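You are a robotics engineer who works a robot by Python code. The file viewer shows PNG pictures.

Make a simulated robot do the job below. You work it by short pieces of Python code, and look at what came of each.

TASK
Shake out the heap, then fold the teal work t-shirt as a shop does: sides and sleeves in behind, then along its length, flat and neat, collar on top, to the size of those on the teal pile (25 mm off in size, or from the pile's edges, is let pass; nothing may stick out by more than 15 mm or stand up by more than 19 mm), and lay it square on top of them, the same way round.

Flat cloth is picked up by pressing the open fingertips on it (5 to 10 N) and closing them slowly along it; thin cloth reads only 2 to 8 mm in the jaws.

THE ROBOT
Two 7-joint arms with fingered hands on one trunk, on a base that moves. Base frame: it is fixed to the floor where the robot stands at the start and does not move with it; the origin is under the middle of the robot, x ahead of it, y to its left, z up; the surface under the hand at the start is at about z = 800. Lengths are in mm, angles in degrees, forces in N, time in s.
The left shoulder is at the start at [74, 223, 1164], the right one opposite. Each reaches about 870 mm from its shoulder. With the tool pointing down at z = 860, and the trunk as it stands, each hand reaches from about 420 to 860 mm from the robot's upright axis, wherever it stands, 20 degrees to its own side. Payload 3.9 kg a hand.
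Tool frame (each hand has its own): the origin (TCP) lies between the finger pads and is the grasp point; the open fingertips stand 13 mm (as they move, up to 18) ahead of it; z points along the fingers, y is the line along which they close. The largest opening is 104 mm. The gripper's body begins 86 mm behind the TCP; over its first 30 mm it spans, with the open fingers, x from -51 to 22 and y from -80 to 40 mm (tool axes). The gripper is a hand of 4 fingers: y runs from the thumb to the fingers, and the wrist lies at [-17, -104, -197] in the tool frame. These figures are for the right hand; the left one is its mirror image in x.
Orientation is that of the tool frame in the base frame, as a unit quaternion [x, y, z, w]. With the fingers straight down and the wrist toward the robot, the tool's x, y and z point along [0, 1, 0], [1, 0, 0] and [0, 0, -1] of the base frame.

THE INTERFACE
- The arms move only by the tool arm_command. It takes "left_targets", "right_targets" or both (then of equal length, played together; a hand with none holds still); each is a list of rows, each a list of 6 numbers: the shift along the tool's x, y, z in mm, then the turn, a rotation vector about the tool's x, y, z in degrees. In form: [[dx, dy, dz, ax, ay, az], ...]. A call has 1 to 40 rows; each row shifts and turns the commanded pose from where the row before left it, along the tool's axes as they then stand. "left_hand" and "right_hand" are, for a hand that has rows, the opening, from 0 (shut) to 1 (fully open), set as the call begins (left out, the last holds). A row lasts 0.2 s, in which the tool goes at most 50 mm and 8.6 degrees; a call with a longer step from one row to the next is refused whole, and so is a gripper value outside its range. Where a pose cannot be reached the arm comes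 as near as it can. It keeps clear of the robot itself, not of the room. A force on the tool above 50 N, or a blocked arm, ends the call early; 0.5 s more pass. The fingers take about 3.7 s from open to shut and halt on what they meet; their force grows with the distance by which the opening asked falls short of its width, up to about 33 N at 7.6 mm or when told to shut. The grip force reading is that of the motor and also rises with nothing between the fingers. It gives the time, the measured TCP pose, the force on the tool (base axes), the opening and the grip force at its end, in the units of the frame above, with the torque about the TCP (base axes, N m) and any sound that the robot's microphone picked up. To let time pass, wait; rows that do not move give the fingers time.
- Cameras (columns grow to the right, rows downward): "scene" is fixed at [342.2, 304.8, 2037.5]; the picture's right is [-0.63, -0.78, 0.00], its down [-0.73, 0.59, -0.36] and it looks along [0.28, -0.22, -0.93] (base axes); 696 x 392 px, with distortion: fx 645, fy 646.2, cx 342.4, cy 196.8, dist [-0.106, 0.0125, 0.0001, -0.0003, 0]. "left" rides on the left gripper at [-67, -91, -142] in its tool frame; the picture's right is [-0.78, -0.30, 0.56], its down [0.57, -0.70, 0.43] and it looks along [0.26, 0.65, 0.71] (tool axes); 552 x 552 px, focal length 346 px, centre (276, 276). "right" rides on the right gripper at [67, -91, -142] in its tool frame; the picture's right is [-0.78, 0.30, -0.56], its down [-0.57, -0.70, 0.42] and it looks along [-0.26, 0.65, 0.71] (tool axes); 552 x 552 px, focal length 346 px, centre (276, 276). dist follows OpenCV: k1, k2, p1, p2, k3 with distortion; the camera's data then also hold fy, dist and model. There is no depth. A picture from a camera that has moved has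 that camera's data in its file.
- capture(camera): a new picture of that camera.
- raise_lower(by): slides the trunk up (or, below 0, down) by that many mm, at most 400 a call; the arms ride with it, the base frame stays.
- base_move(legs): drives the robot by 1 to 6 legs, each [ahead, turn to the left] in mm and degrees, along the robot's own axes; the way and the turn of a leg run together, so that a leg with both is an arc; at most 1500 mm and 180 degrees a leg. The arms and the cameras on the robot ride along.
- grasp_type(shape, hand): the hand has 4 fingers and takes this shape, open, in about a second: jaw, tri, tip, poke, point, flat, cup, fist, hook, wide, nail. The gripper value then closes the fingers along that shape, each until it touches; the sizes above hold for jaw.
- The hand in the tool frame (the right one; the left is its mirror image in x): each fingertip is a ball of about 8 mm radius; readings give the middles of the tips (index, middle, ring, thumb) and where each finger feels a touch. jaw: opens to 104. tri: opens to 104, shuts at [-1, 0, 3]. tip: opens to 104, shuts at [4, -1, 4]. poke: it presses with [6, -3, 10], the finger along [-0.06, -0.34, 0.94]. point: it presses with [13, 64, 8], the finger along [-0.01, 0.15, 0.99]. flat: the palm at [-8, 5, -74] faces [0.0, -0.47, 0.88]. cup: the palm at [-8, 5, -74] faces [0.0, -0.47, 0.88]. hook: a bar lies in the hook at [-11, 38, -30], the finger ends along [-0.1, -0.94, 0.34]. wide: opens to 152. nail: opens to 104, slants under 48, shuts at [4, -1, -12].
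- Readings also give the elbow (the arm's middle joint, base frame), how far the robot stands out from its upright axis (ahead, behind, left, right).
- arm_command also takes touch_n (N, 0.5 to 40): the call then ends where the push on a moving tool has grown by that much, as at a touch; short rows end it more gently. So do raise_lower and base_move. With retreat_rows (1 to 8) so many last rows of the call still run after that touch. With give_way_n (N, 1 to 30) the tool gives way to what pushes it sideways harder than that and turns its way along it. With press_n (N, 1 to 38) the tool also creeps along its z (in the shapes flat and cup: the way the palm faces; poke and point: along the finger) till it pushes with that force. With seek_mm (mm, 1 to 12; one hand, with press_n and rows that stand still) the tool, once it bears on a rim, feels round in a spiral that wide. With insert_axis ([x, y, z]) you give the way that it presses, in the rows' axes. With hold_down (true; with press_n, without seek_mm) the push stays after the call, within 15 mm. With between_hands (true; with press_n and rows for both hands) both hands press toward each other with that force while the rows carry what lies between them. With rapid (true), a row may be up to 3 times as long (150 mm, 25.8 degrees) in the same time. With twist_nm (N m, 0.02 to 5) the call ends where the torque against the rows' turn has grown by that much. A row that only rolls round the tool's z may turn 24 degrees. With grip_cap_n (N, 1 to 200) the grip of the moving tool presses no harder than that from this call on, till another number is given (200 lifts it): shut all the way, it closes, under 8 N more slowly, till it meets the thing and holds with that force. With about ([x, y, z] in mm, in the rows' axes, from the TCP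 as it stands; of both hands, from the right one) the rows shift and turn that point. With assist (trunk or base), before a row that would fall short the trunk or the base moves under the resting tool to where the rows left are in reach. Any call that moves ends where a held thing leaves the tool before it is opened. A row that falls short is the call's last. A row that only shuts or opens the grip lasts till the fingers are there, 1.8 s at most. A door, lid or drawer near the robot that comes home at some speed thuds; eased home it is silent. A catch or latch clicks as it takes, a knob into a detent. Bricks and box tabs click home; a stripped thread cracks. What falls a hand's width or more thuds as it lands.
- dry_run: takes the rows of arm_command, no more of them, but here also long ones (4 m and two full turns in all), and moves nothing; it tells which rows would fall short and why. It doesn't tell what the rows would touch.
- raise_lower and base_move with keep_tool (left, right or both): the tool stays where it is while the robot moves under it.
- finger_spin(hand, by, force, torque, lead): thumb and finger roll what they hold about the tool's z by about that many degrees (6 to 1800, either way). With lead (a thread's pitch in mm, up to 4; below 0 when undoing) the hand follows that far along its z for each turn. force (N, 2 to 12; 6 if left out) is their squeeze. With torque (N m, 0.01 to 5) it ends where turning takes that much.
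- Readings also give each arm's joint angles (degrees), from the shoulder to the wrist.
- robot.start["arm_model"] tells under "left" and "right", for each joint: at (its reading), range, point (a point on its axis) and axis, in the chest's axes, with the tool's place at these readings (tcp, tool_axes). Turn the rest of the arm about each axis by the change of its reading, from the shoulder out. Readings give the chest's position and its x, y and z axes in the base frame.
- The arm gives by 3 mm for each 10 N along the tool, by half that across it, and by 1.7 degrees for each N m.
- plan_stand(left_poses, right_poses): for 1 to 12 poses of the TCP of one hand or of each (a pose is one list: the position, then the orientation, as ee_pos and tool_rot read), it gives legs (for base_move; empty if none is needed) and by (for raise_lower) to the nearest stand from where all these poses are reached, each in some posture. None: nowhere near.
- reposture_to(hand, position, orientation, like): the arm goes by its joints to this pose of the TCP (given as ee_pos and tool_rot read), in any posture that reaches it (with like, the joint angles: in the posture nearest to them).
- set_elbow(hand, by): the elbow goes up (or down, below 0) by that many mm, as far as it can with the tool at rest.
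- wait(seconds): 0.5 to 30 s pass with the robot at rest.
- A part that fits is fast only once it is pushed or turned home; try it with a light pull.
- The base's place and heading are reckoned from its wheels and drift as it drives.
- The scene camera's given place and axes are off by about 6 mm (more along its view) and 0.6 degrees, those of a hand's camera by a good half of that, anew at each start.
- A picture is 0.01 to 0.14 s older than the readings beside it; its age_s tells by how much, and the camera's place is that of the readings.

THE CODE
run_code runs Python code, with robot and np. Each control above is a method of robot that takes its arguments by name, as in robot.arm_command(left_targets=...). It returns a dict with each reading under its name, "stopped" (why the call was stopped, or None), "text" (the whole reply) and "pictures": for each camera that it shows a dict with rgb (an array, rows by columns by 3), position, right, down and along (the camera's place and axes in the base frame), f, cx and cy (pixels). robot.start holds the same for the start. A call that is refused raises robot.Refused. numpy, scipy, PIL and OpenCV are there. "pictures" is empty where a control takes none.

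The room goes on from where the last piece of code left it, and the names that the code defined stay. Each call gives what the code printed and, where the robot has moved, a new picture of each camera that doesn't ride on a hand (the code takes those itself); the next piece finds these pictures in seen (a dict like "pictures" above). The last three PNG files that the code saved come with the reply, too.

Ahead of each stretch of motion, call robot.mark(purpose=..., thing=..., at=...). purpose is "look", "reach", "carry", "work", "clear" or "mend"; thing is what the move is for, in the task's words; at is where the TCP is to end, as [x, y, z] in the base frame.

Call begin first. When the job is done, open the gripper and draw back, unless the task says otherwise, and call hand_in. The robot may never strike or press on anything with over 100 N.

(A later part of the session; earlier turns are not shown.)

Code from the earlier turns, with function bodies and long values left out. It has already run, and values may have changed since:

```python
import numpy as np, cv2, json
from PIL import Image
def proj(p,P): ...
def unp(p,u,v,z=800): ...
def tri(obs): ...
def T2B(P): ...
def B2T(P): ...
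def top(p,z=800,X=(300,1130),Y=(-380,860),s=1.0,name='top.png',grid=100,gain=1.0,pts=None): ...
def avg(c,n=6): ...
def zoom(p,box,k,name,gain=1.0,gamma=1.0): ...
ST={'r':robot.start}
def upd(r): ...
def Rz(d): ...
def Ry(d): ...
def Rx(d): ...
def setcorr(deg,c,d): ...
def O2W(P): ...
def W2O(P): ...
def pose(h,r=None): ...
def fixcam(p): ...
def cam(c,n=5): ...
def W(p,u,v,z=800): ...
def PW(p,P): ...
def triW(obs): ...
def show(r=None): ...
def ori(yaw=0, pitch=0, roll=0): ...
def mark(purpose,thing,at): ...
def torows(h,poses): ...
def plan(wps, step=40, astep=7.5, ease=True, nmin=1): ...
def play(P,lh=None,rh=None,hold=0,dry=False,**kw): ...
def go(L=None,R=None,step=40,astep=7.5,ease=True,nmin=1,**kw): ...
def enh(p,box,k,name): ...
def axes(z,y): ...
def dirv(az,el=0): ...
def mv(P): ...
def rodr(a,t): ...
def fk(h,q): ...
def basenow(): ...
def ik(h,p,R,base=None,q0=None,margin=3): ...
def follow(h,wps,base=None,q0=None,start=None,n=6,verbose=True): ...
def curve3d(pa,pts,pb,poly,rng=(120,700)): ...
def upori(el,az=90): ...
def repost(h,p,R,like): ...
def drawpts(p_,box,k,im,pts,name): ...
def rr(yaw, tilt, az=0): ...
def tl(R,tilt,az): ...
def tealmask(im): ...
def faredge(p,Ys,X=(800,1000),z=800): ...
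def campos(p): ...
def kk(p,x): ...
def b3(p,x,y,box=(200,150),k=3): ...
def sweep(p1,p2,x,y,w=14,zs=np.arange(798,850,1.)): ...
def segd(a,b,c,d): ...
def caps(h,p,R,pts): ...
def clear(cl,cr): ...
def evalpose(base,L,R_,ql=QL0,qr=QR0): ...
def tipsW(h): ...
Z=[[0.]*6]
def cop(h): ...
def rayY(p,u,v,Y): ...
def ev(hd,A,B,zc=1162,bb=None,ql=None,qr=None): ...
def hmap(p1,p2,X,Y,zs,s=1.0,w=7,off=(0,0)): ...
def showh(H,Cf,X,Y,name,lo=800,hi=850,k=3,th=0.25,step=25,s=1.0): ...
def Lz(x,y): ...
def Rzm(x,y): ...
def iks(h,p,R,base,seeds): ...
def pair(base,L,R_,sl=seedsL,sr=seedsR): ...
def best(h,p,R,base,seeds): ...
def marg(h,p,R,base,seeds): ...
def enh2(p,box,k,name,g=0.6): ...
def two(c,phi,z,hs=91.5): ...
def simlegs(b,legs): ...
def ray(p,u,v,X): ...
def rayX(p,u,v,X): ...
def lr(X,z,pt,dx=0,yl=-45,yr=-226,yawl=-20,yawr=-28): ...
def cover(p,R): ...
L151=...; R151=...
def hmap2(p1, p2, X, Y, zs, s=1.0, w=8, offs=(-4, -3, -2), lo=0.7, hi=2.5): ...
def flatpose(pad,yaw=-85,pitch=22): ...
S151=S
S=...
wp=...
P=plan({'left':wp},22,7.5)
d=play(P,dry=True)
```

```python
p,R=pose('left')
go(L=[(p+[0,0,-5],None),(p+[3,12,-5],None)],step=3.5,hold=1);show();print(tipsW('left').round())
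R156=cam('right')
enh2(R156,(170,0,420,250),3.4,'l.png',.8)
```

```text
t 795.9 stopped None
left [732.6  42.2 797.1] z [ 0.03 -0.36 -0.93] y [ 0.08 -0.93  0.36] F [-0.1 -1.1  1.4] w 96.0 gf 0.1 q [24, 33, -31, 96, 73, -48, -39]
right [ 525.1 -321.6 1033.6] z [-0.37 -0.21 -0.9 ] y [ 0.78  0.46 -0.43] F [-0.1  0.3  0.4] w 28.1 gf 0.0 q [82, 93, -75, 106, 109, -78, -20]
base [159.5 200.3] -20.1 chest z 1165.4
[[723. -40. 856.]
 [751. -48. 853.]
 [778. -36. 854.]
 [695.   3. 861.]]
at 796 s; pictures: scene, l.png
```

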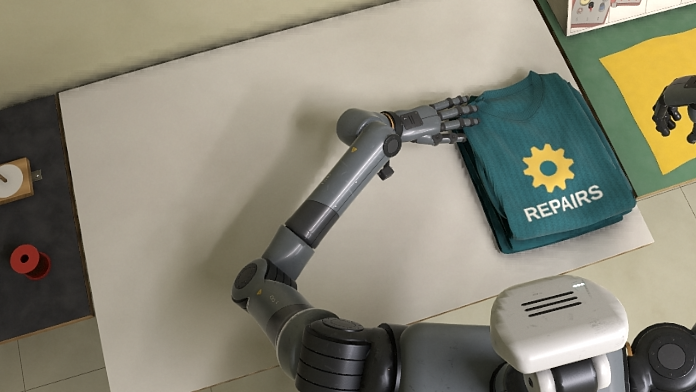

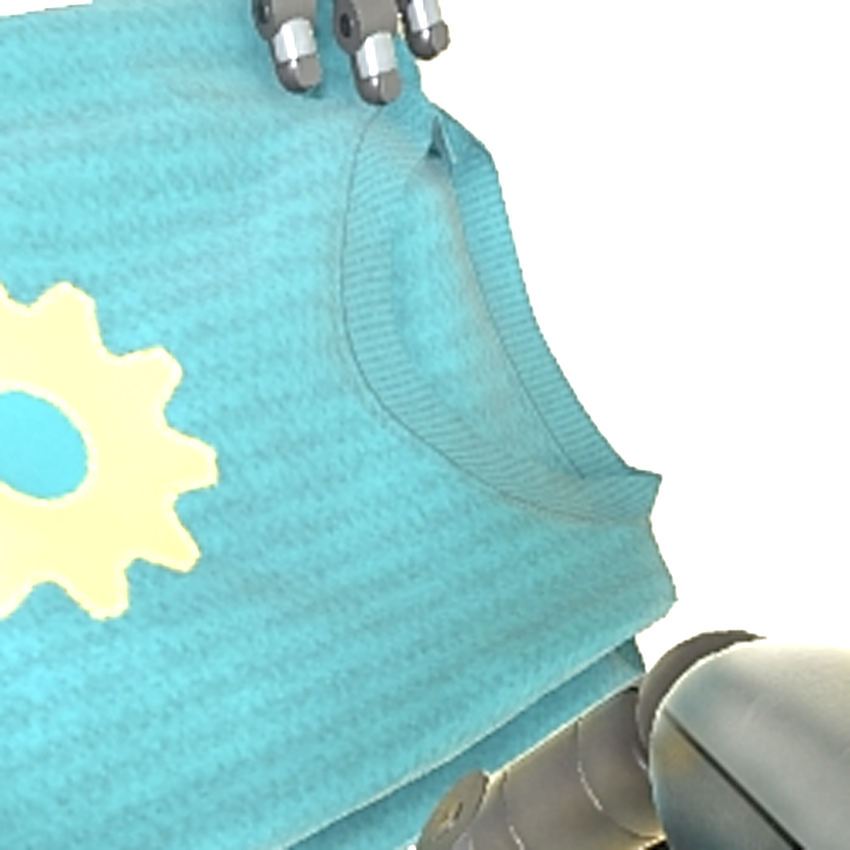

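```python
S=cam('scene')
X=(430,820);Y=(-320,-200)
a=top(R156,z=848,X=X,Y=Y,s=3,grid=25,name=None,gain=1.5)
b_=top(S,z=848,X=X,Y=Y,s=3,grid=25,name=None,gain=2)
c=top(L151,z=848,X=X,Y=Y,s=3,grid=25,name=None,gain=1.3)
Image.fromarray(np.hstack([a,b_,c])).save('top.png');print(campos(R156))
enh2(R156,(90,170,390,340),4,'l.png',.8)
```

```text
[ 473.31335439 -274.71593818 1202.        ]
at 796 s; pictures: top.png, l.png
```

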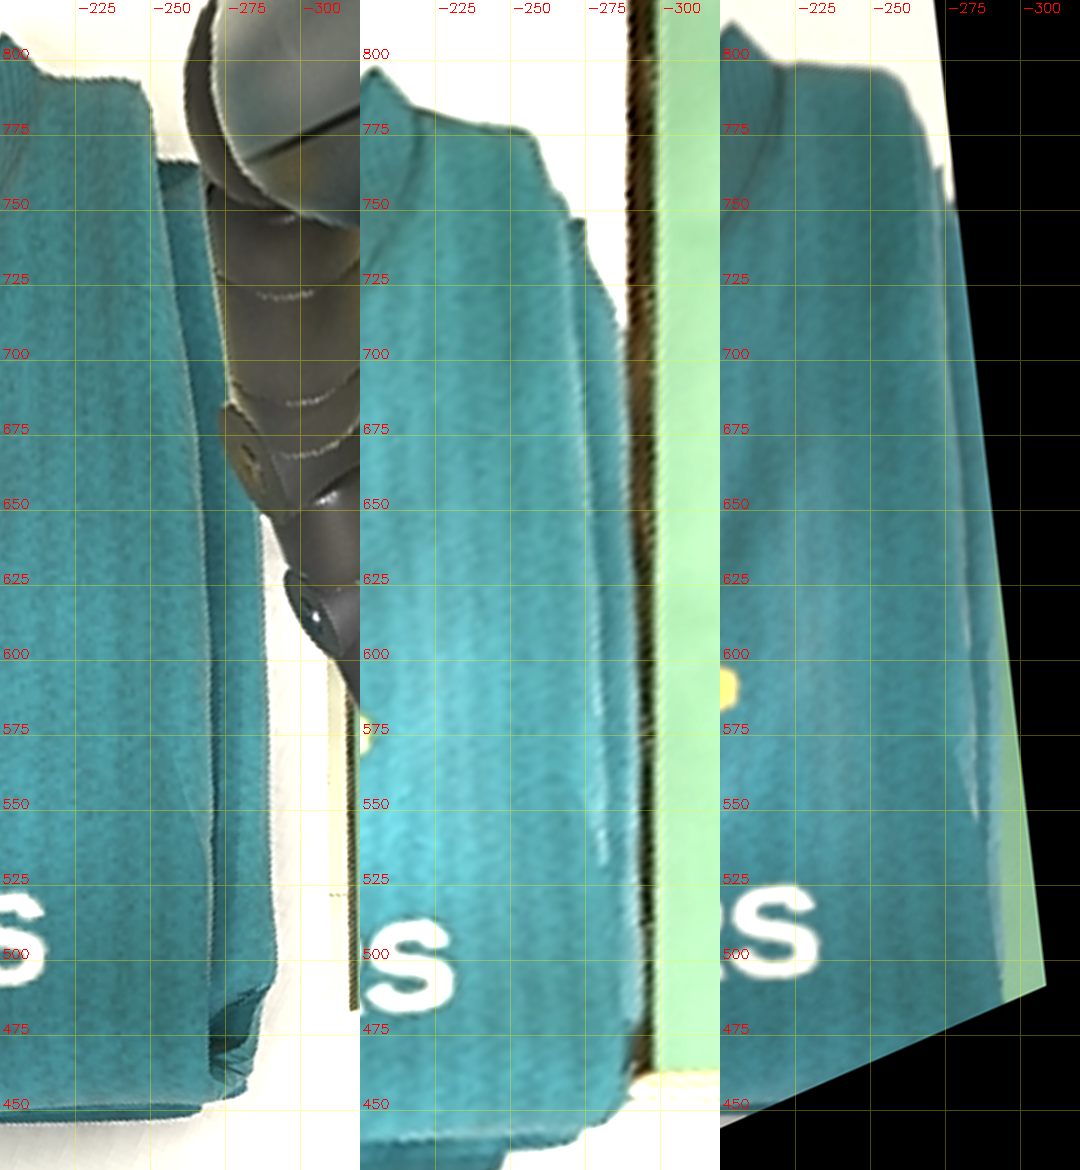

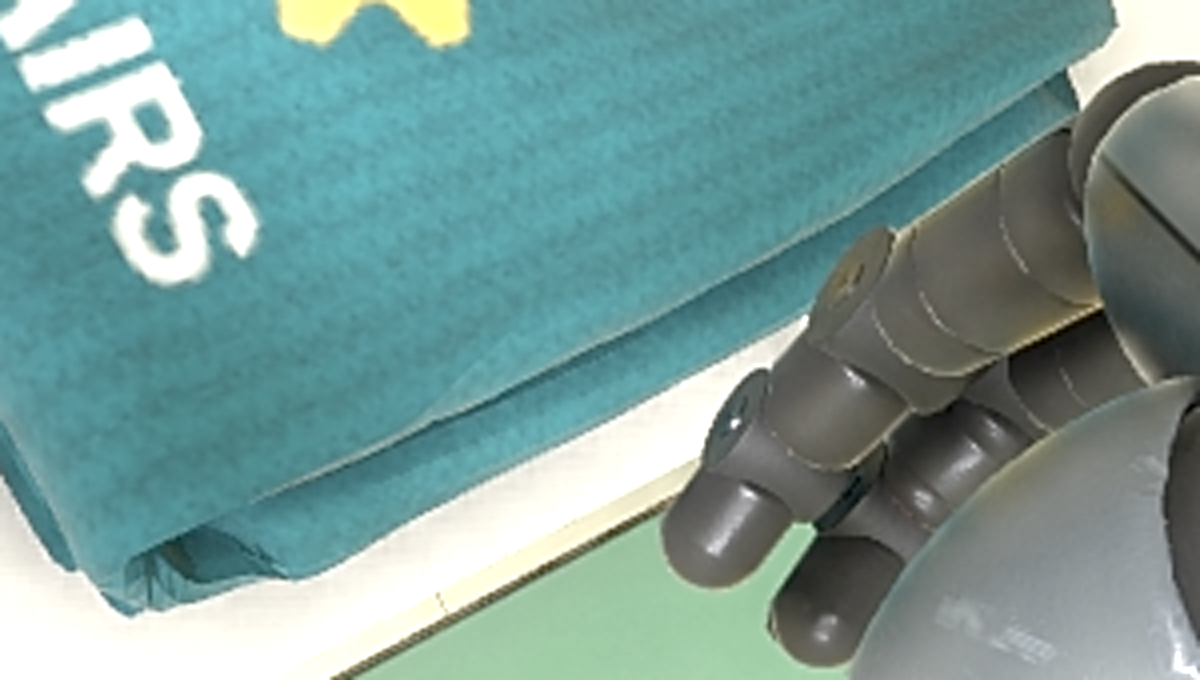

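```python
Rt=tl(ori(-3,0),18,90)
p,R=pose('left')
A=(np.array([560,30,1010.]),ori(-32,-15))
P=plan({'left':[(p+[0,3,45],R),((650,45,930),ori(-60,5)),A],'right':[((545,-325,960),tl(ori(14,-12),9,90)),((568,-316,890),Rt),((570,-312,847),Rt)]},32,7.5)
d=play(P,dry=True)
if 'every row' in d['text']:
    mark('reach','teal work t-shirt right edge',(570,-312,847))
    play(P,rh=1.0,hold=3);show();print(tipsW('right').round())
    R157=cam('right');L157=cam('left');S=cam('scene')
    Image.fromarray(np.hstack([enh2(L157,(0,0,552,552),1.3,'l.png',.8),enh2(R157,(0,0,552,552),1.3,'l.png',.8)])).save('l.png')
    top(R157,z=848,X=(480,820),Y=(-340,-200),s=3,grid=25,name='top.png',gain=1.5,pts=tipsW('right'));print(campos(R157))
```

```text
every row is in reach
left fingertips at the last pose, as now bent (base frame): [[603.0, -256.0, 1009.0], [629.0, -245.0, 1001.0], [647.0, -223.0, 1007.0], [563.0, -245.0, 1040.0]]
right fingertips at the last pose, as now bent (base frame): [[468.0, -489.0, 846.0], [460.0, -506.0, 839.0], [452.0, -524.0, 836.0], [423.0, -479.0, 844.0]]
t 799.6 stopped None
left [ 560.9   29.  1010. ] z [-0.22  0.14 -0.96] y [ 0.82 -0.51 -0.27] F [ 0.3 -0.1 -0.6] w 96.0 gf 0.0 q [56, 29, -47, 128, 52, -115, 74]
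right [ 571.3 -311.9  846.8] z [ 0.01  0.31 -0.95] y [ 1.   -0.05 -0.01] F [-0.2 -0.3  0.5] w 101.6 gf 0.1 q [62, 91, -85, 104, 115, -25, -3]
base [159.5 200.3] -20.1 chest z 1165.1
[[ 631. -302.  846.]
 [ 630. -324.  839.]
 [ 628. -348.  835.]
 [ 511. -309.  846.]]
[ 483.28221438 -287.72369858 1004.7       ]
at 800 s; pictures: scene, l.png, top.png
```

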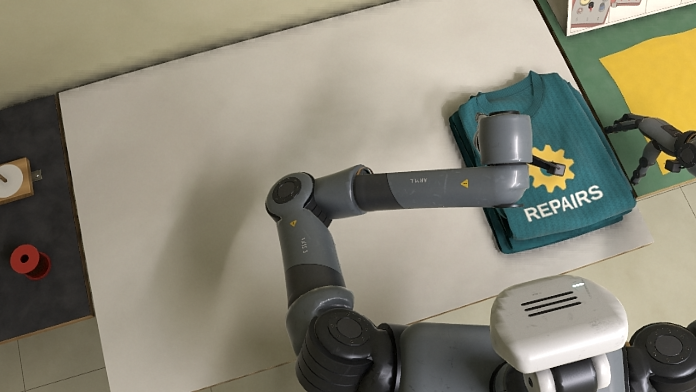

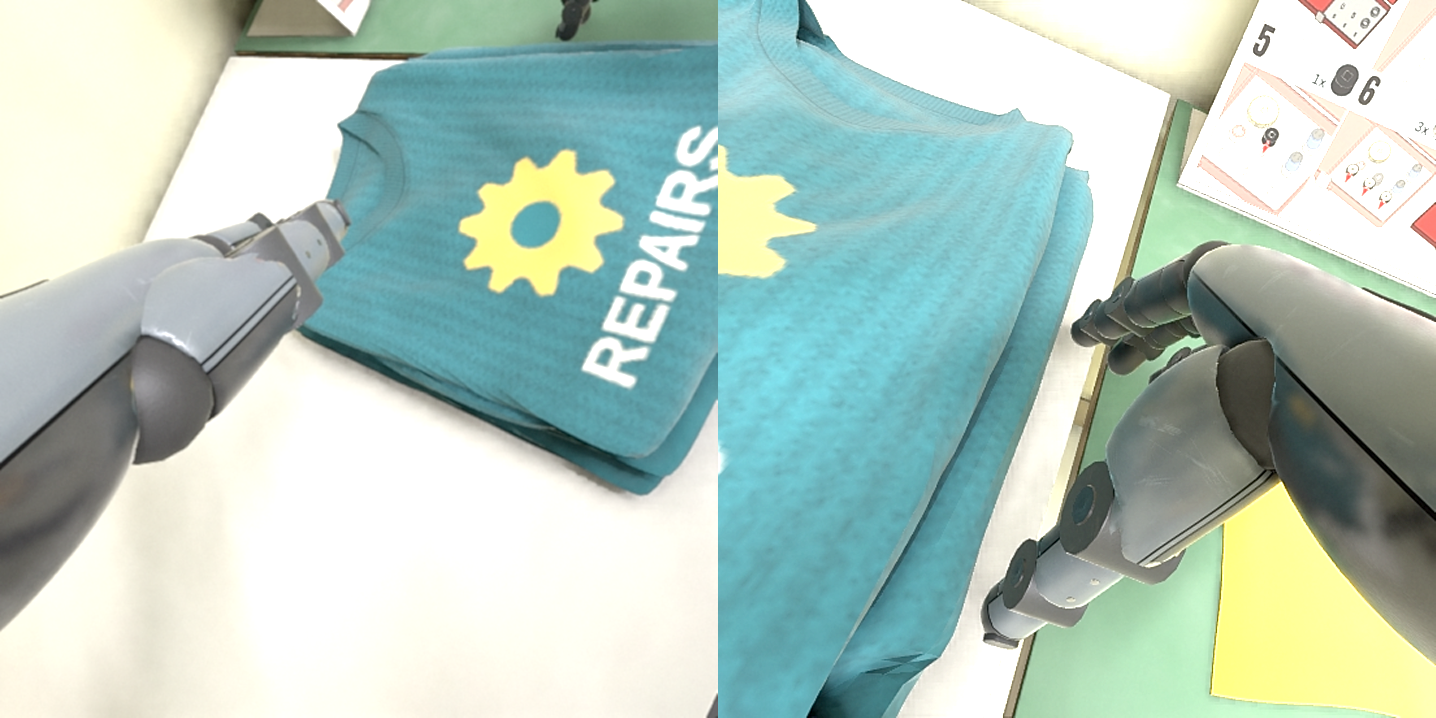

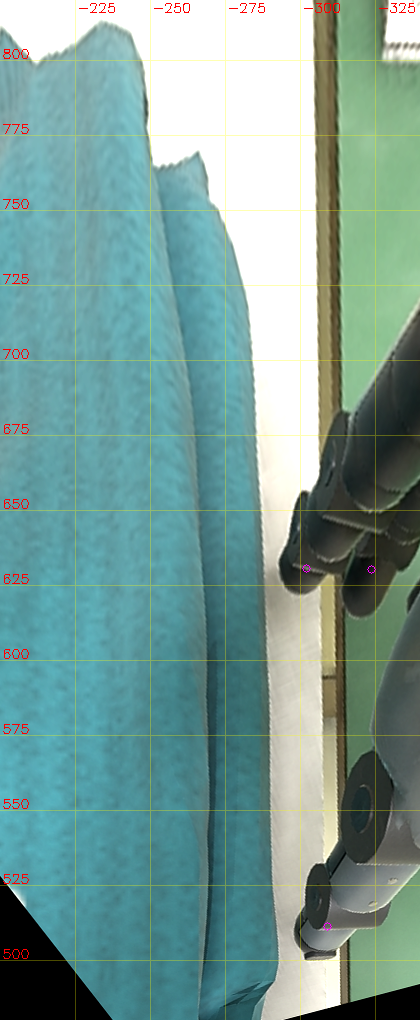

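```python
Rt=tl(ori(-5.5,0),18,90)
mark('work','teal work t-shirt right edge',(571,-277,855))
go(R=[((571,-294,846),Rt),((571,-285,852),Rt),((571,-276,855),Rt)],step=5,hold=1,touch_n=4);show();print(tipsW('right').round())
R158=cam('right');L158=cam('left')
go(R=[((574,-312,853),Rt)],step=12,hold=1);show()
R159=cam('right');L159=cam('left')
Image.fromarray(np.hstack([enh2(R158,(0,0,552,552),1.3,'l.png',.8),enh2(R159,(0,0,552,552),1.3,'l.png',.8)])).save('l.png')
Image.fromarray(np.hstack([top(p,z=850,X=(480,820),Y=(-340,-200),s=3,grid=25,name=None,gain=1.5) for p in(R157,R158,R159)])).save('top.png')
```

```text
t 801.8 stopped None
left [ 560.9   28.9 1009.9] z [-0.22  0.14 -0.96] y [ 0.82 -0.51 -0.27] F [ 0.3 -0.2 -0.5] w 96.0 gf 0.0 q [56, 29, -47, 128, 52, -115, 74]
right [ 570.9 -275.8  855.2] z [ 0.    0.31 -0.95] y [ 1.   -0.09 -0.03] F [-0.  -0.4  0.7] w 101.6 gf 0.0 q [65, 93, -90, 113, 97, -21, 19]
base [159.5 200.3] -20.1 chest z 1165.1
[[ 630. -269.  854.]
 [ 629. -290.  846.]
 [ 626. -314.  843.]
 [ 511. -271.  856.]]
t 803.4 stopped None
left [ 561.    29.  1009.9] z [-0.22  0.14 -0.96] y [ 0.82 -0.51 -0.27] F [ 0.2 -0.1 -0.5] w 96.0 gf 0.2 q [56, 29, -47, 128, 52, -115, 74]
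right [ 573.7 -312.   852.9] z [-0.01  0.31 -0.95] y [ 1.   -0.09 -0.04] F [-0.6 -0.4  0.6] w 101.6 gf 0.0 q [63, 91, -86, 105, 110, -25, 5]
base [159.5 200.3] -20.1 chest z 1165.1
at 803 s; pictures: scene, l.png, top.png
```

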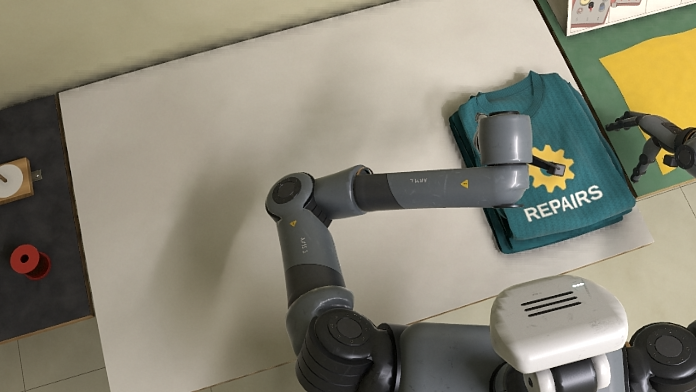

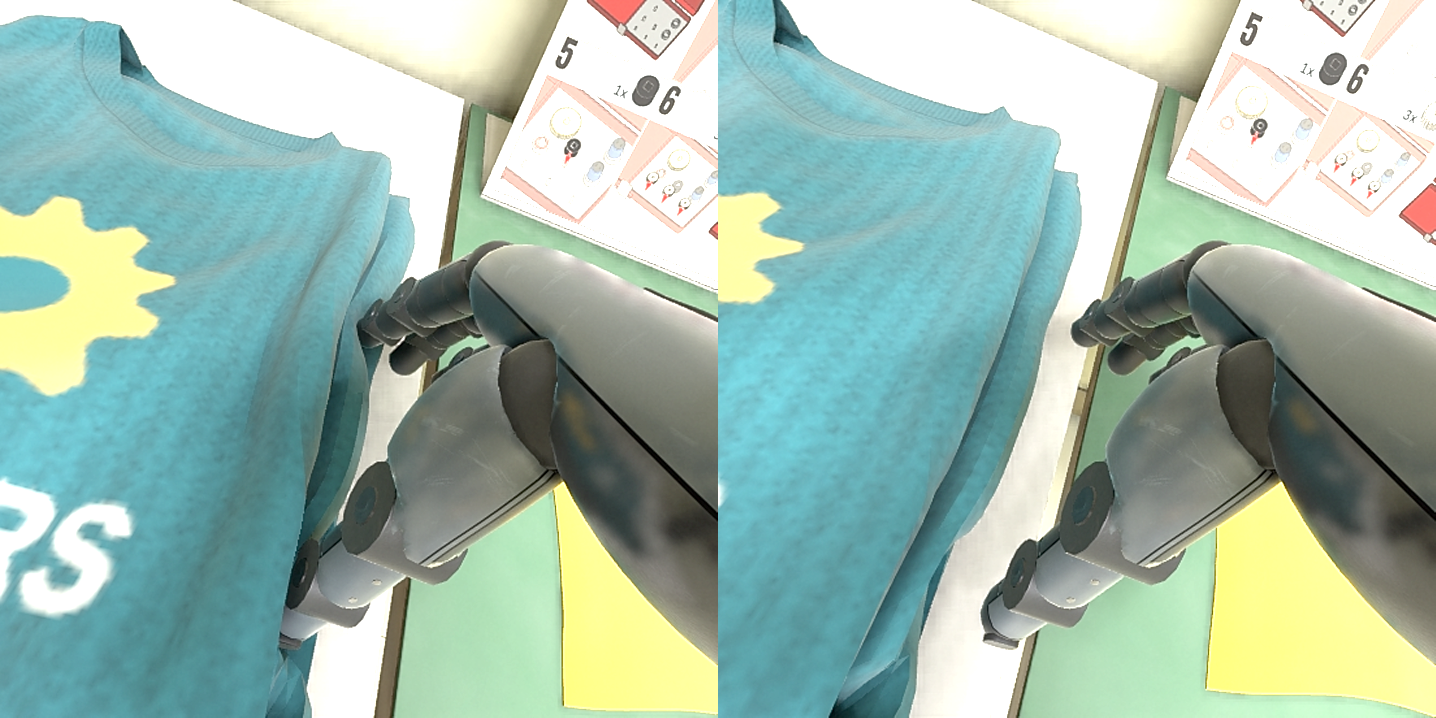

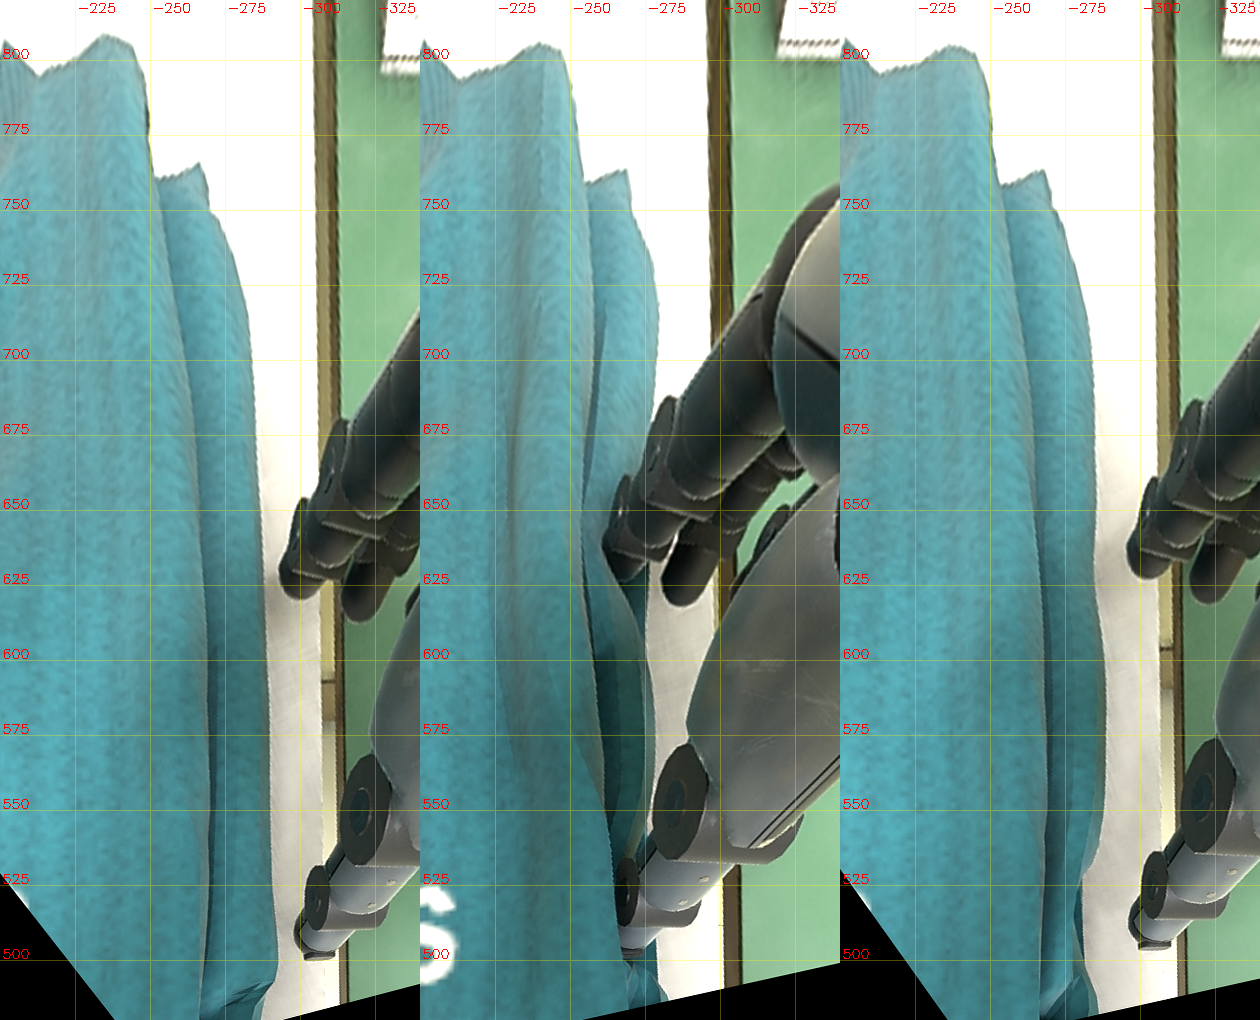

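```python
print(campos(L159))
S=cam('scene')
Image.fromarray(np.hstack([top(p,z=858,X=(440,820),Y=(-70,40),s=3,grid=25,name=None,gain=g) for p,g in((L151,2),(L159,2),(S,2.6))])).save('top.png')
enh2(L159,(210,230,540,400),4,'l.png',.6)
```

```text
[ 482.5439913   -1.6405725 1170.8      ]
at 803 s; pictures: top.png, l.png
```

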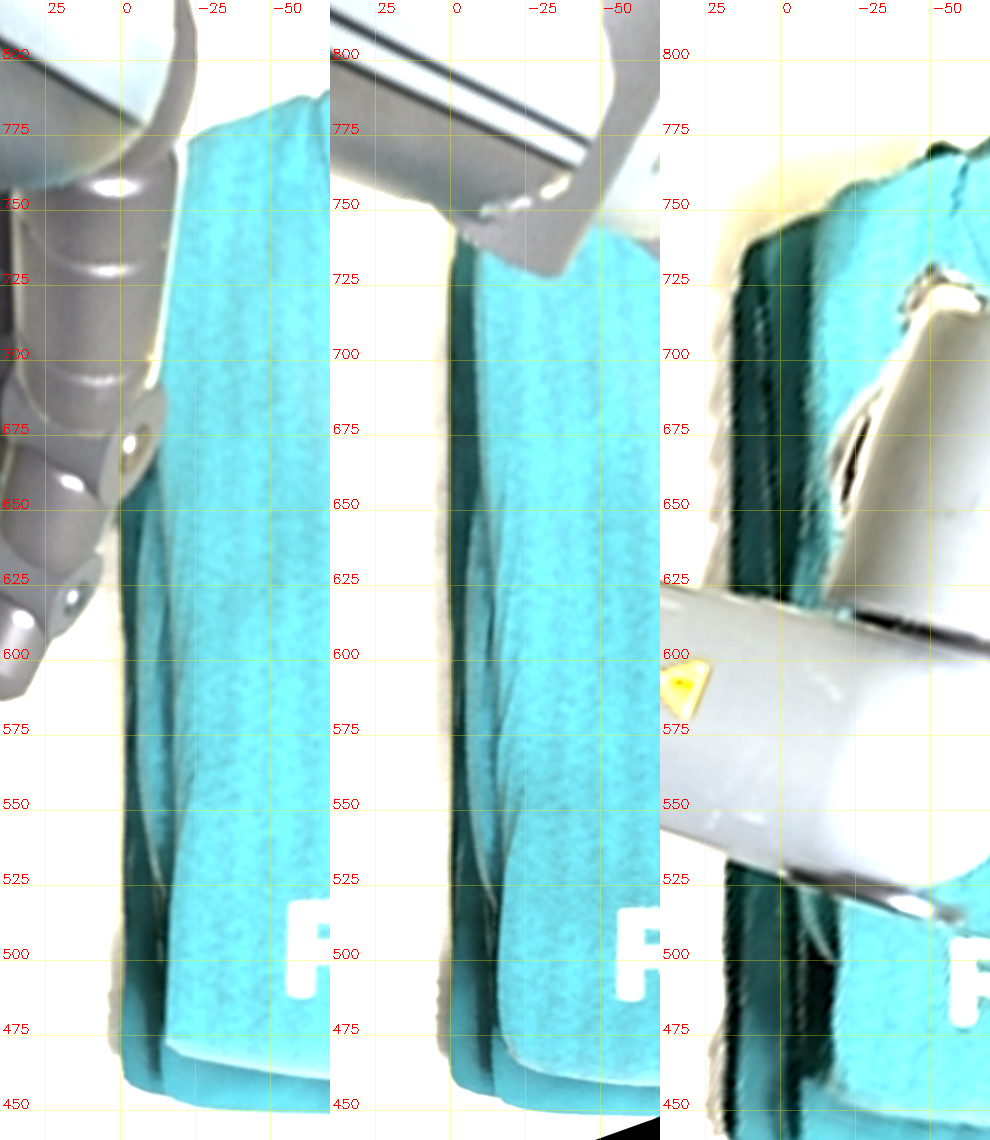

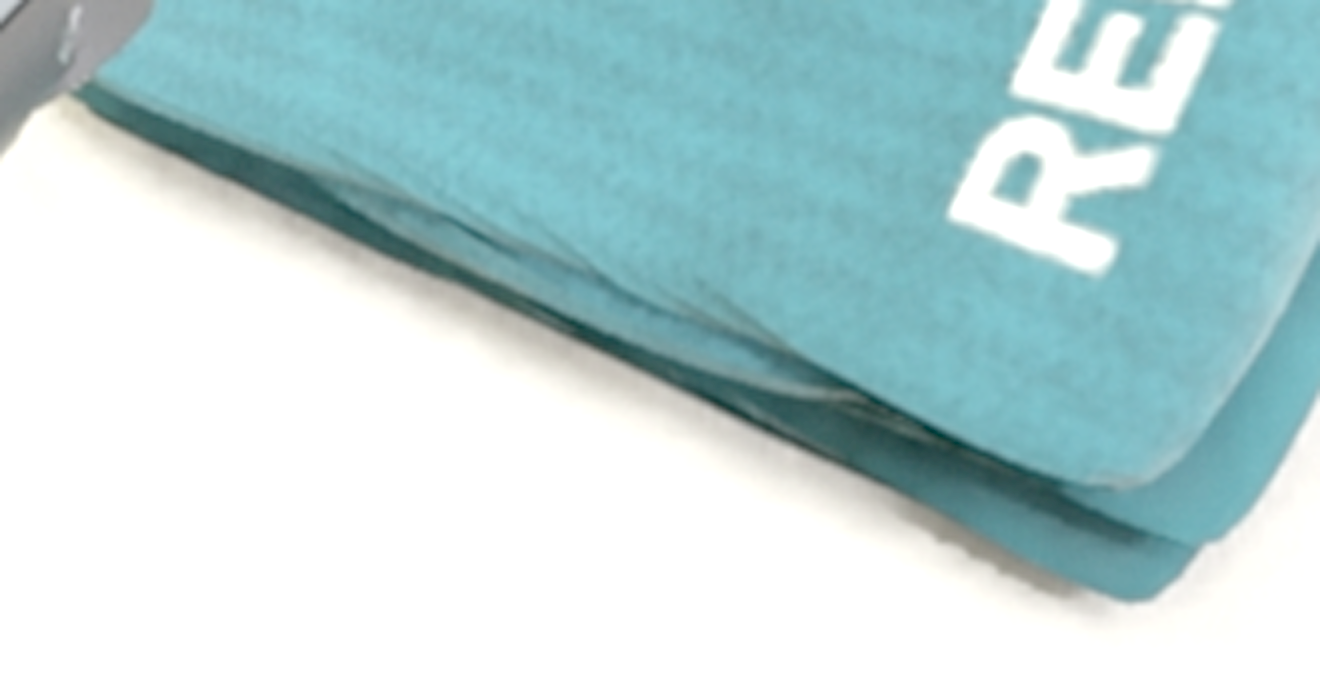

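```python
Re=ori(-76,-8)
wl=[flatpose((650,-30,950),-65,12),flatpose((690,-45,895),-85,26),flatpose((690,-45,853),-85,26)]
P=plan({'left':wl,'right':[((630,-300,905),ori(-35,-4)),((697,-254,905),Re),((699,-253,866),Re)]},24,6)
print(len(P['left']));d=play(P,dry=True)
if 'every row' in d['text']:
    mark('reach','teal work t-shirt right edge',(699,-253,866))
    play(P,rh=0.33,hold=1)
    r=upd(robot.arm_command(left_targets=Z*6,press_n=10,hold_down=True));show();print(tipsW('right').round())
    R160=cam('right');S=cam('scene')
    enh2(R160,(0,0,552,552),1.6,'l.png',.8)
```

```text
17
every row is in reach
left fingertips at the last pose, as now bent (base frame): [[625.0, -294.0, 865.0], [647.0, -313.0, 866.0], [677.0, -311.0, 866.0], [613.0, -244.0, 869.0]]
right fingertips at the last pose, as now bent (base frame): [[589.0, -539.0, 856.0], [566.0, -538.0, 854.0], [542.0, -534.0, 858.0], [592.0, -421.0, 874.0]]
t 809.2 stopped None
left [679.7  10.2 785.1] z [ 0.04 -0.45 -0.89] y [ 0.08 -0.89  0.46] F [ 0.4 -0.3  5.6] w 0.0 gf 0.0 q [44, 52, -73, 104, 77, -9, -17]
right [ 699.  -253.4  866.8] z [-0.03  0.14 -0.99] y [ 0.24 -0.96 -0.14] F [-0.1 -0.5  0.4] w 34.4 gf 0.0 q [77, 56, -90, 90, 62, -78, 114]
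base [159.6 200.3] -20.1 chest z 1165.2
[[ 714. -275.  859.]
 [ 694. -279.  859.]
 [ 673. -286.  862.]
 [ 693. -228.  867.]]
at 809 s; pictures: scene, l.png
```

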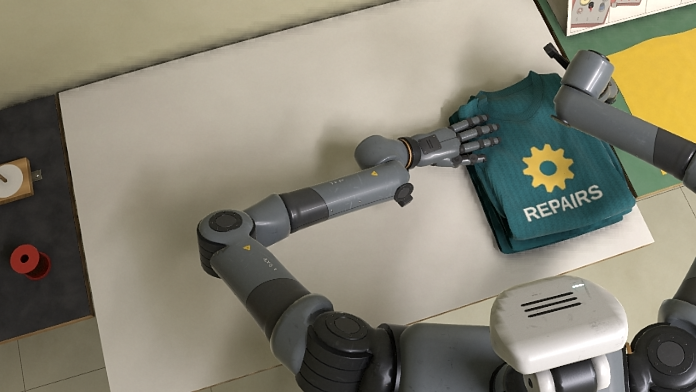

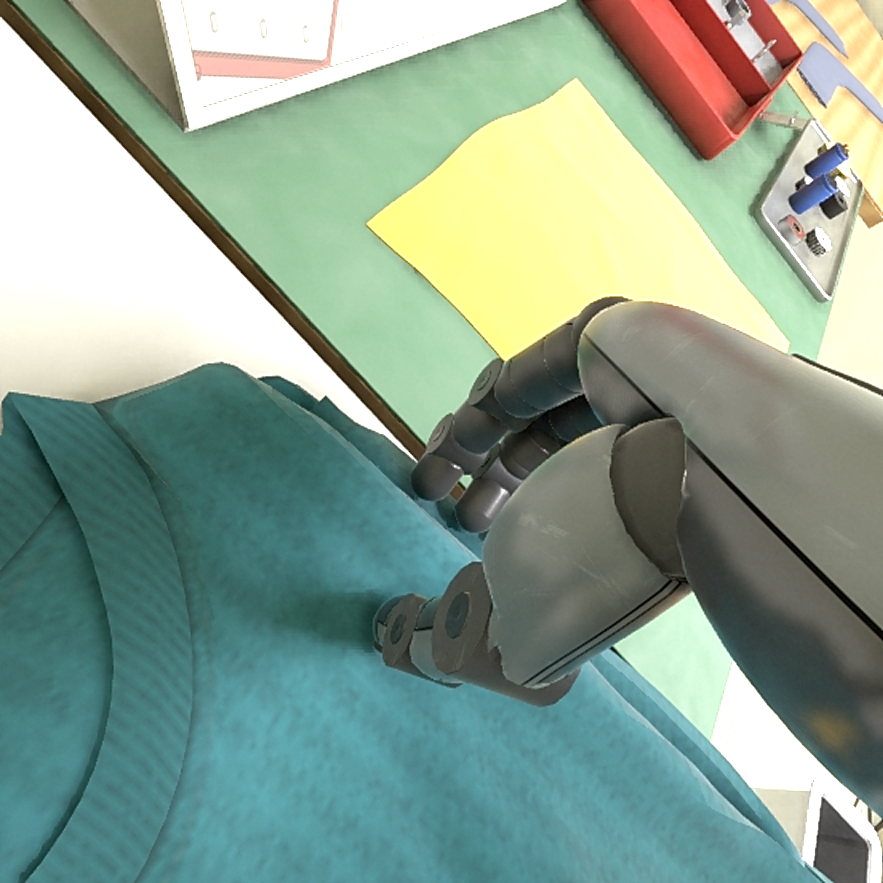

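```python
mark('work','teal work t-shirt right edge',(703,-280,870))
go(R=[((699,-254,862.5),ori(-76,2))],step=4,astep=4,ease=False)
r=upd(robot.arm_command(right_targets=[[0,0.3,-0.15,0.4,0,0]]*7+Z*2,right_hand=0));show();print(r['right_fingertips'])
p,R=pose('right')
go(R=[(p+[1,-7,11],None)],step=6,hold=1);show();print(ST['r']['right_fingertips'])
R161=cam('right');S=cam('scene')
enh2(R161,(0,0,552,552),1.6,'l.png',.8)
top(S,z=858,X=(380,850),Y=(-350,60),s=2.2,grid=50,name='top2.png',gain=1.7)
```

```text
t 813.5 stopped None
left [679.2   9.8 784.4] z [ 0.04 -0.46 -0.89] y [ 0.08 -0.88  0.46] F [ 0.8 -1.3  9.5] w 0.0 gf 0.0 q [45, 52, -73, 104, 78, -8, -18]
right [ 699.1 -256.1  863.5] z [ 0.    0.01 -1.  ] y [ 0.24 -0.97 -0.01] F [-0.1  0.1  1.9] w 0.0 gf 32.8 q [77, 54, -93, 92, 55, -81, 120]
base [159.5 200.3] -20.1 chest z 1165.3
[[6.6, 4.1, 3.7], [-10.1, 5.6, 6.5], [-28.4, 0.3, 1.4], [-3.6, -8.8, 3.9]]
t 815.1 stopped None
left [679.2   9.5 784.6] z [ 0.04 -0.46 -0.89] y [ 0.08 -0.88  0.46] F [ 0.2 -1.9 10.3] w 96.0 gf 0.1 q [45, 52, -73, 104, 78, -8, -18]
right [ 700.6 -262.9  874.7] z [ 0.    0.01 -1.  ] y [ 0.24 -0.97 -0.01] F [-0.6  2.3  0.4] w 0.0 gf 33.3 q [78, 55, -92, 92, 56, -81, 118]
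base [159.5 200.3] -20.1 chest z 1165.3
[[6.2, 3.3, 3.9], [-10.7, 7.5, 6.4], [-28.4, 0.3, 1.4], [-5.3, -6.2, 3.0]]
at 815 s; pictures: scene, l.png, top2.png
```

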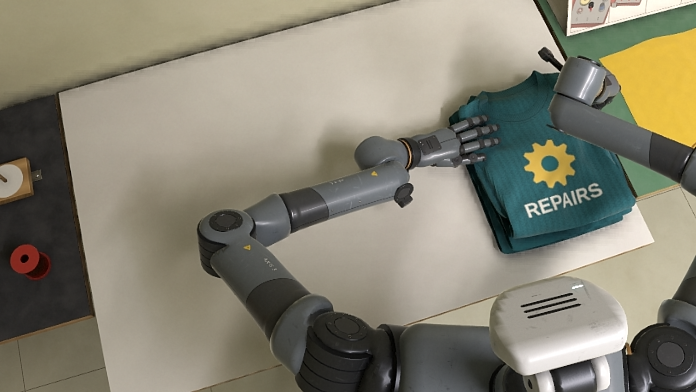

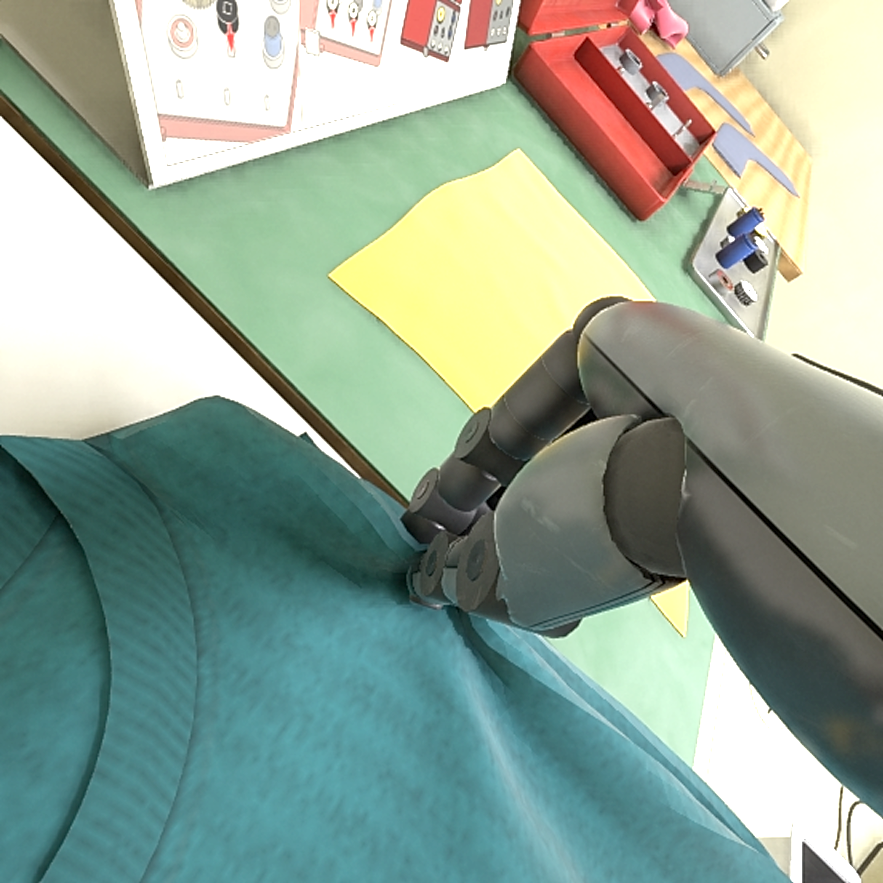

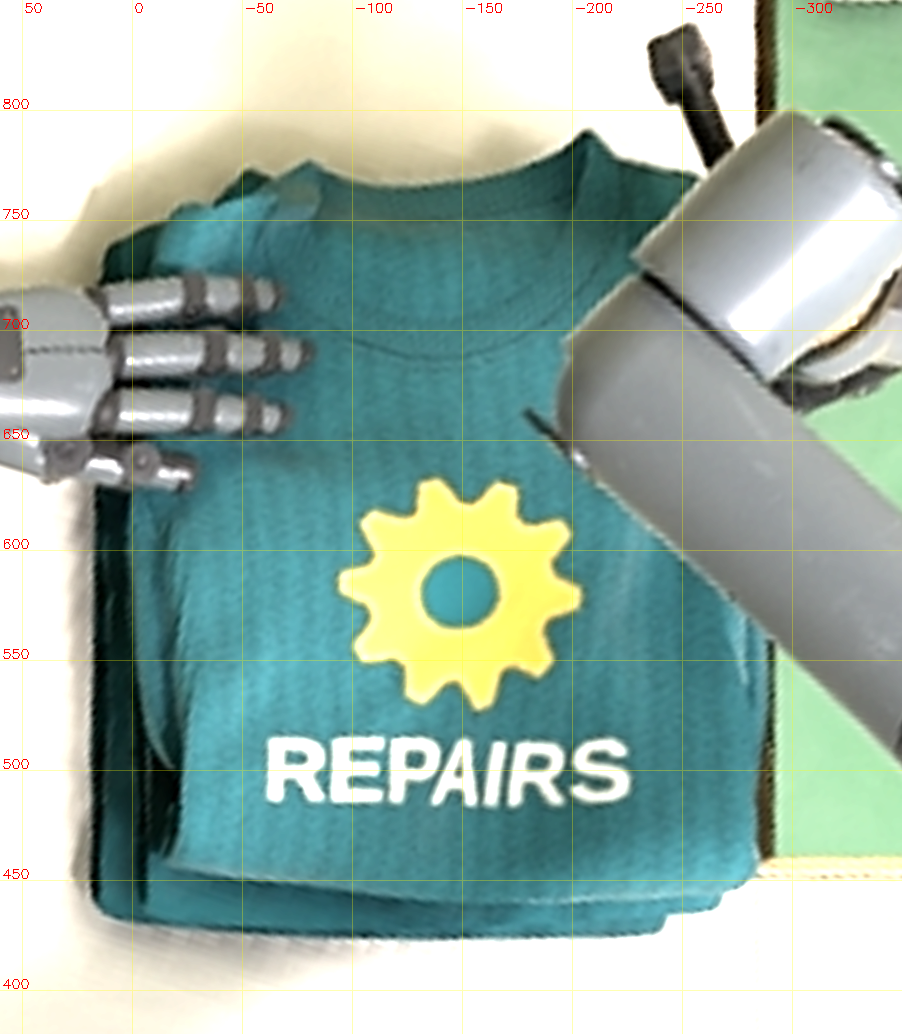

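```python
p,R=pose('right')
go(R=[(p+[0,-0.5,18],None)],step=6,hold=1);show();print(ST['r']['right_fingertips'])
R162=cam('right');L162=cam('left')
Image.fromarray(np.hstack([enh2(R161,(100,180,552,552),1.6,'l.png',.8),enh2(R162,(100,180,552,552),1.6,'l.png',.8)])).save('l.png')
enh2(L162,(150,0,552,350),2.4,'r.png',.7)
```

```text
t 817.2 stopped None
left [679.4   9.7 784.5] z [ 0.04 -0.46 -0.89] y [ 0.08 -0.88  0.46] F [-0.4 -1.4 10.2] w 96.0 gf 0.0 q [44, 52, -73, 104, 77, -8, -18]
right [ 700.7 -263.2  891.1] z [-0.    0.01 -1.  ] y [ 0.24 -0.97 -0.01] F [-0.8  2.3 -0.4] w 0.0 gf 33.2 q [79, 56, -91, 93, 56, -82, 117]
base [159.5 200.3] -20.1 chest z 1165.3
[[6.2, 3.3, 3.9], [-10.9, 7.5, 5.7], [-28.4, 0.3, 1.4], [-5.3, -6.2, 3.0]]
at 819 s; pictures: scene, l.png, r.png
```

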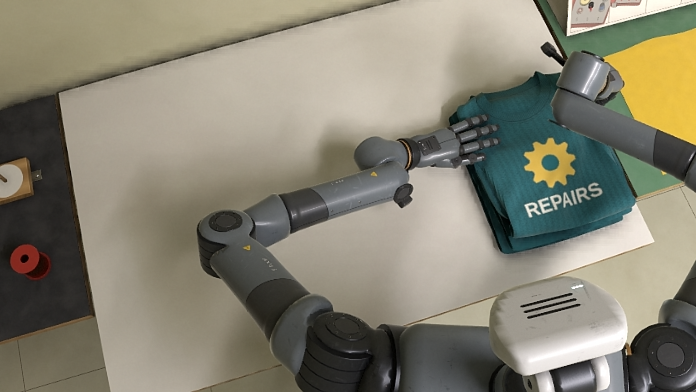

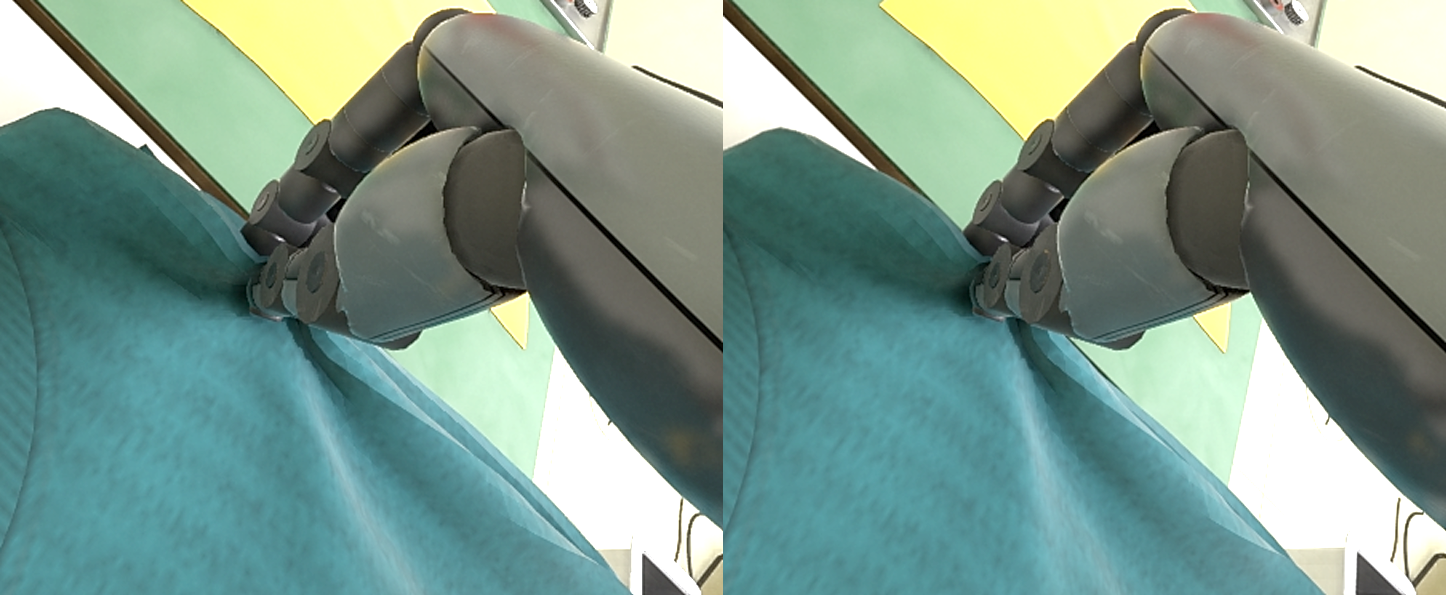

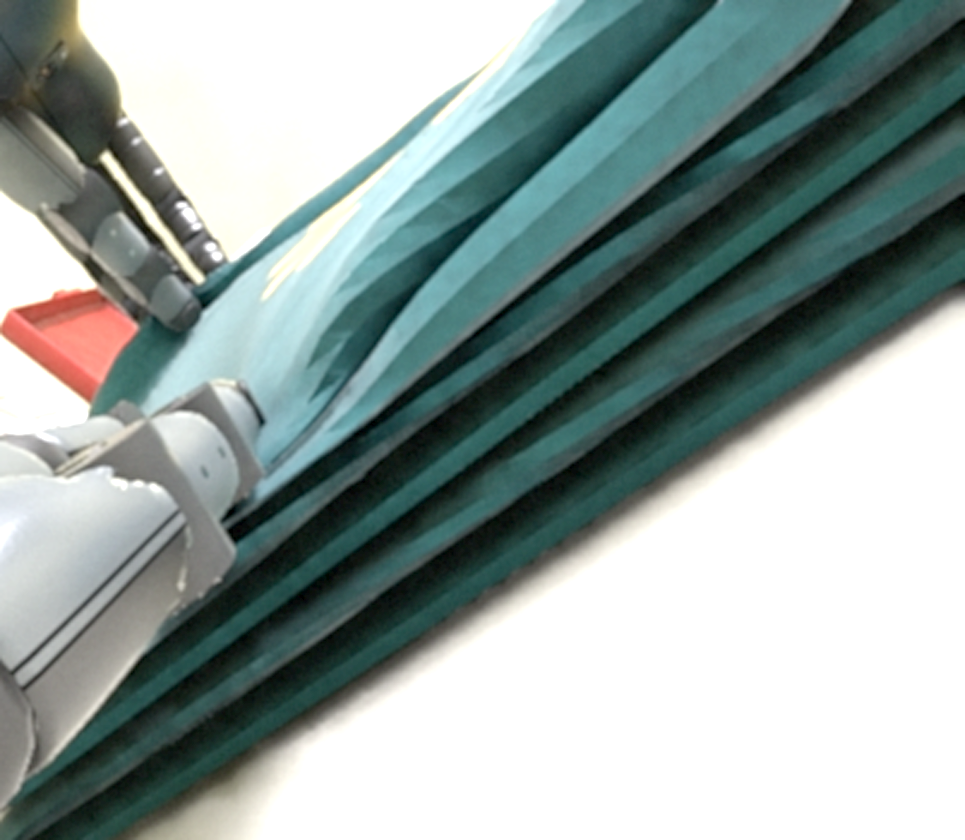

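```python
go(R=[((701,-266,871),None)],step=7);show()
r=upd(robot.arm_command(right_targets=[[0,3.0,0.2,-0.5,0,0]]*6+Z*1,right_hand=0.3));show();print(tipsW('right').round())
mark('reach','teal work t-shirt right edge',(600,-300,930))
P=plan({'right':[((700,-290,895),None),((610,-312,945),ori(-25,-12))]},25,7)
d=play(P,dry=True)
if 'every row' in d['text']:
    play(P,hold=1);show()
    R163=cam('right');S=cam('scene');print(campos(R163))
    Image.fromarray(np.hstack([top(p,z=858,X=(480,820),Y=(-340,-200),s=3,grid=25,name=None,gain=1.5) for p in(R159,R163,S)])).save('top.png')
    enh2(R163,(0,0,552,552),1.6,'l.png',.8)
```

```text
t 820.1 stopped None
left [679.2   9.7 784.2] z [ 0.04 -0.46 -0.89] y [ 0.08 -0.88  0.46] F [ 0.1 -1.4  9.8] w 96.0 gf 0.0 q [45, 52, -73, 104, 78, -8, -18]
right [ 700.5 -266.2  872.5] z [-0.    0.01 -1.  ] y [ 0.24 -0.97 -0.01] F [-0.8  2.6  0.4] w 0.0 gf 33.2 q [77, 55, -92, 92, 55, -81, 118]
base [159.6 200.3] -20.1 chest z 1165.3
t 822.2 stopped None
left [679.1   9.9 784.2] z [ 0.04 -0.46 -0.89] y [ 0.08 -0.88  0.46] F [-0.1 -0.3 10.1] w 96.0 gf 0.1 q [44, 52, -73, 104, 78, -8, -18]
right [ 704.8 -284.2  871. ] z [ 0.01 -0.03 -1.  ] y [ 0.24 -0.97  0.04] F [-0.2 -0.6  0.7] w 31.7 gf 0.0 q [77, 55, -94, 89, 53, -80, 118]
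base [159.5 200.3] -20.1 chest z 1165.7
[[ 720. -305.  869.]
 [ 699. -310.  868.]
 [ 680. -315.  873.]
 [ 700. -260.  866.]]
every row is in reach
right fingertips at the last pose, as now bent (base frame): [[503.0, -513.0, 936.0], [489.0, -527.0, 936.0], [474.0, -542.0, 940.0], [464.0, -484.0, 947.0]]
t 825.0 stopped None
left [679.3   9.7 784.1] z [ 0.04 -0.46 -0.89] y [ 0.08 -0.88  0.46] F [ 0.3 -0.5  9.8] w 96.0 gf 0.0 q [45, 52, -73, 104, 78, -8, -18]
right [ 610.8 -311.7  944.8] z [-0.18  0.09 -0.98] y [ 0.89 -0.41 -0.2 ] F [-0.1 -0.   0.5] w 31.7 gf 0.2 q [79, 86, -88, 109, 77, -55, 52]
base [159.6 200.3] -20.1 chest z 1165.4
[ 584.45748556 -225.43610348 1103.7       ]
at 825 s; pictures: scene, top.png, l.png
```

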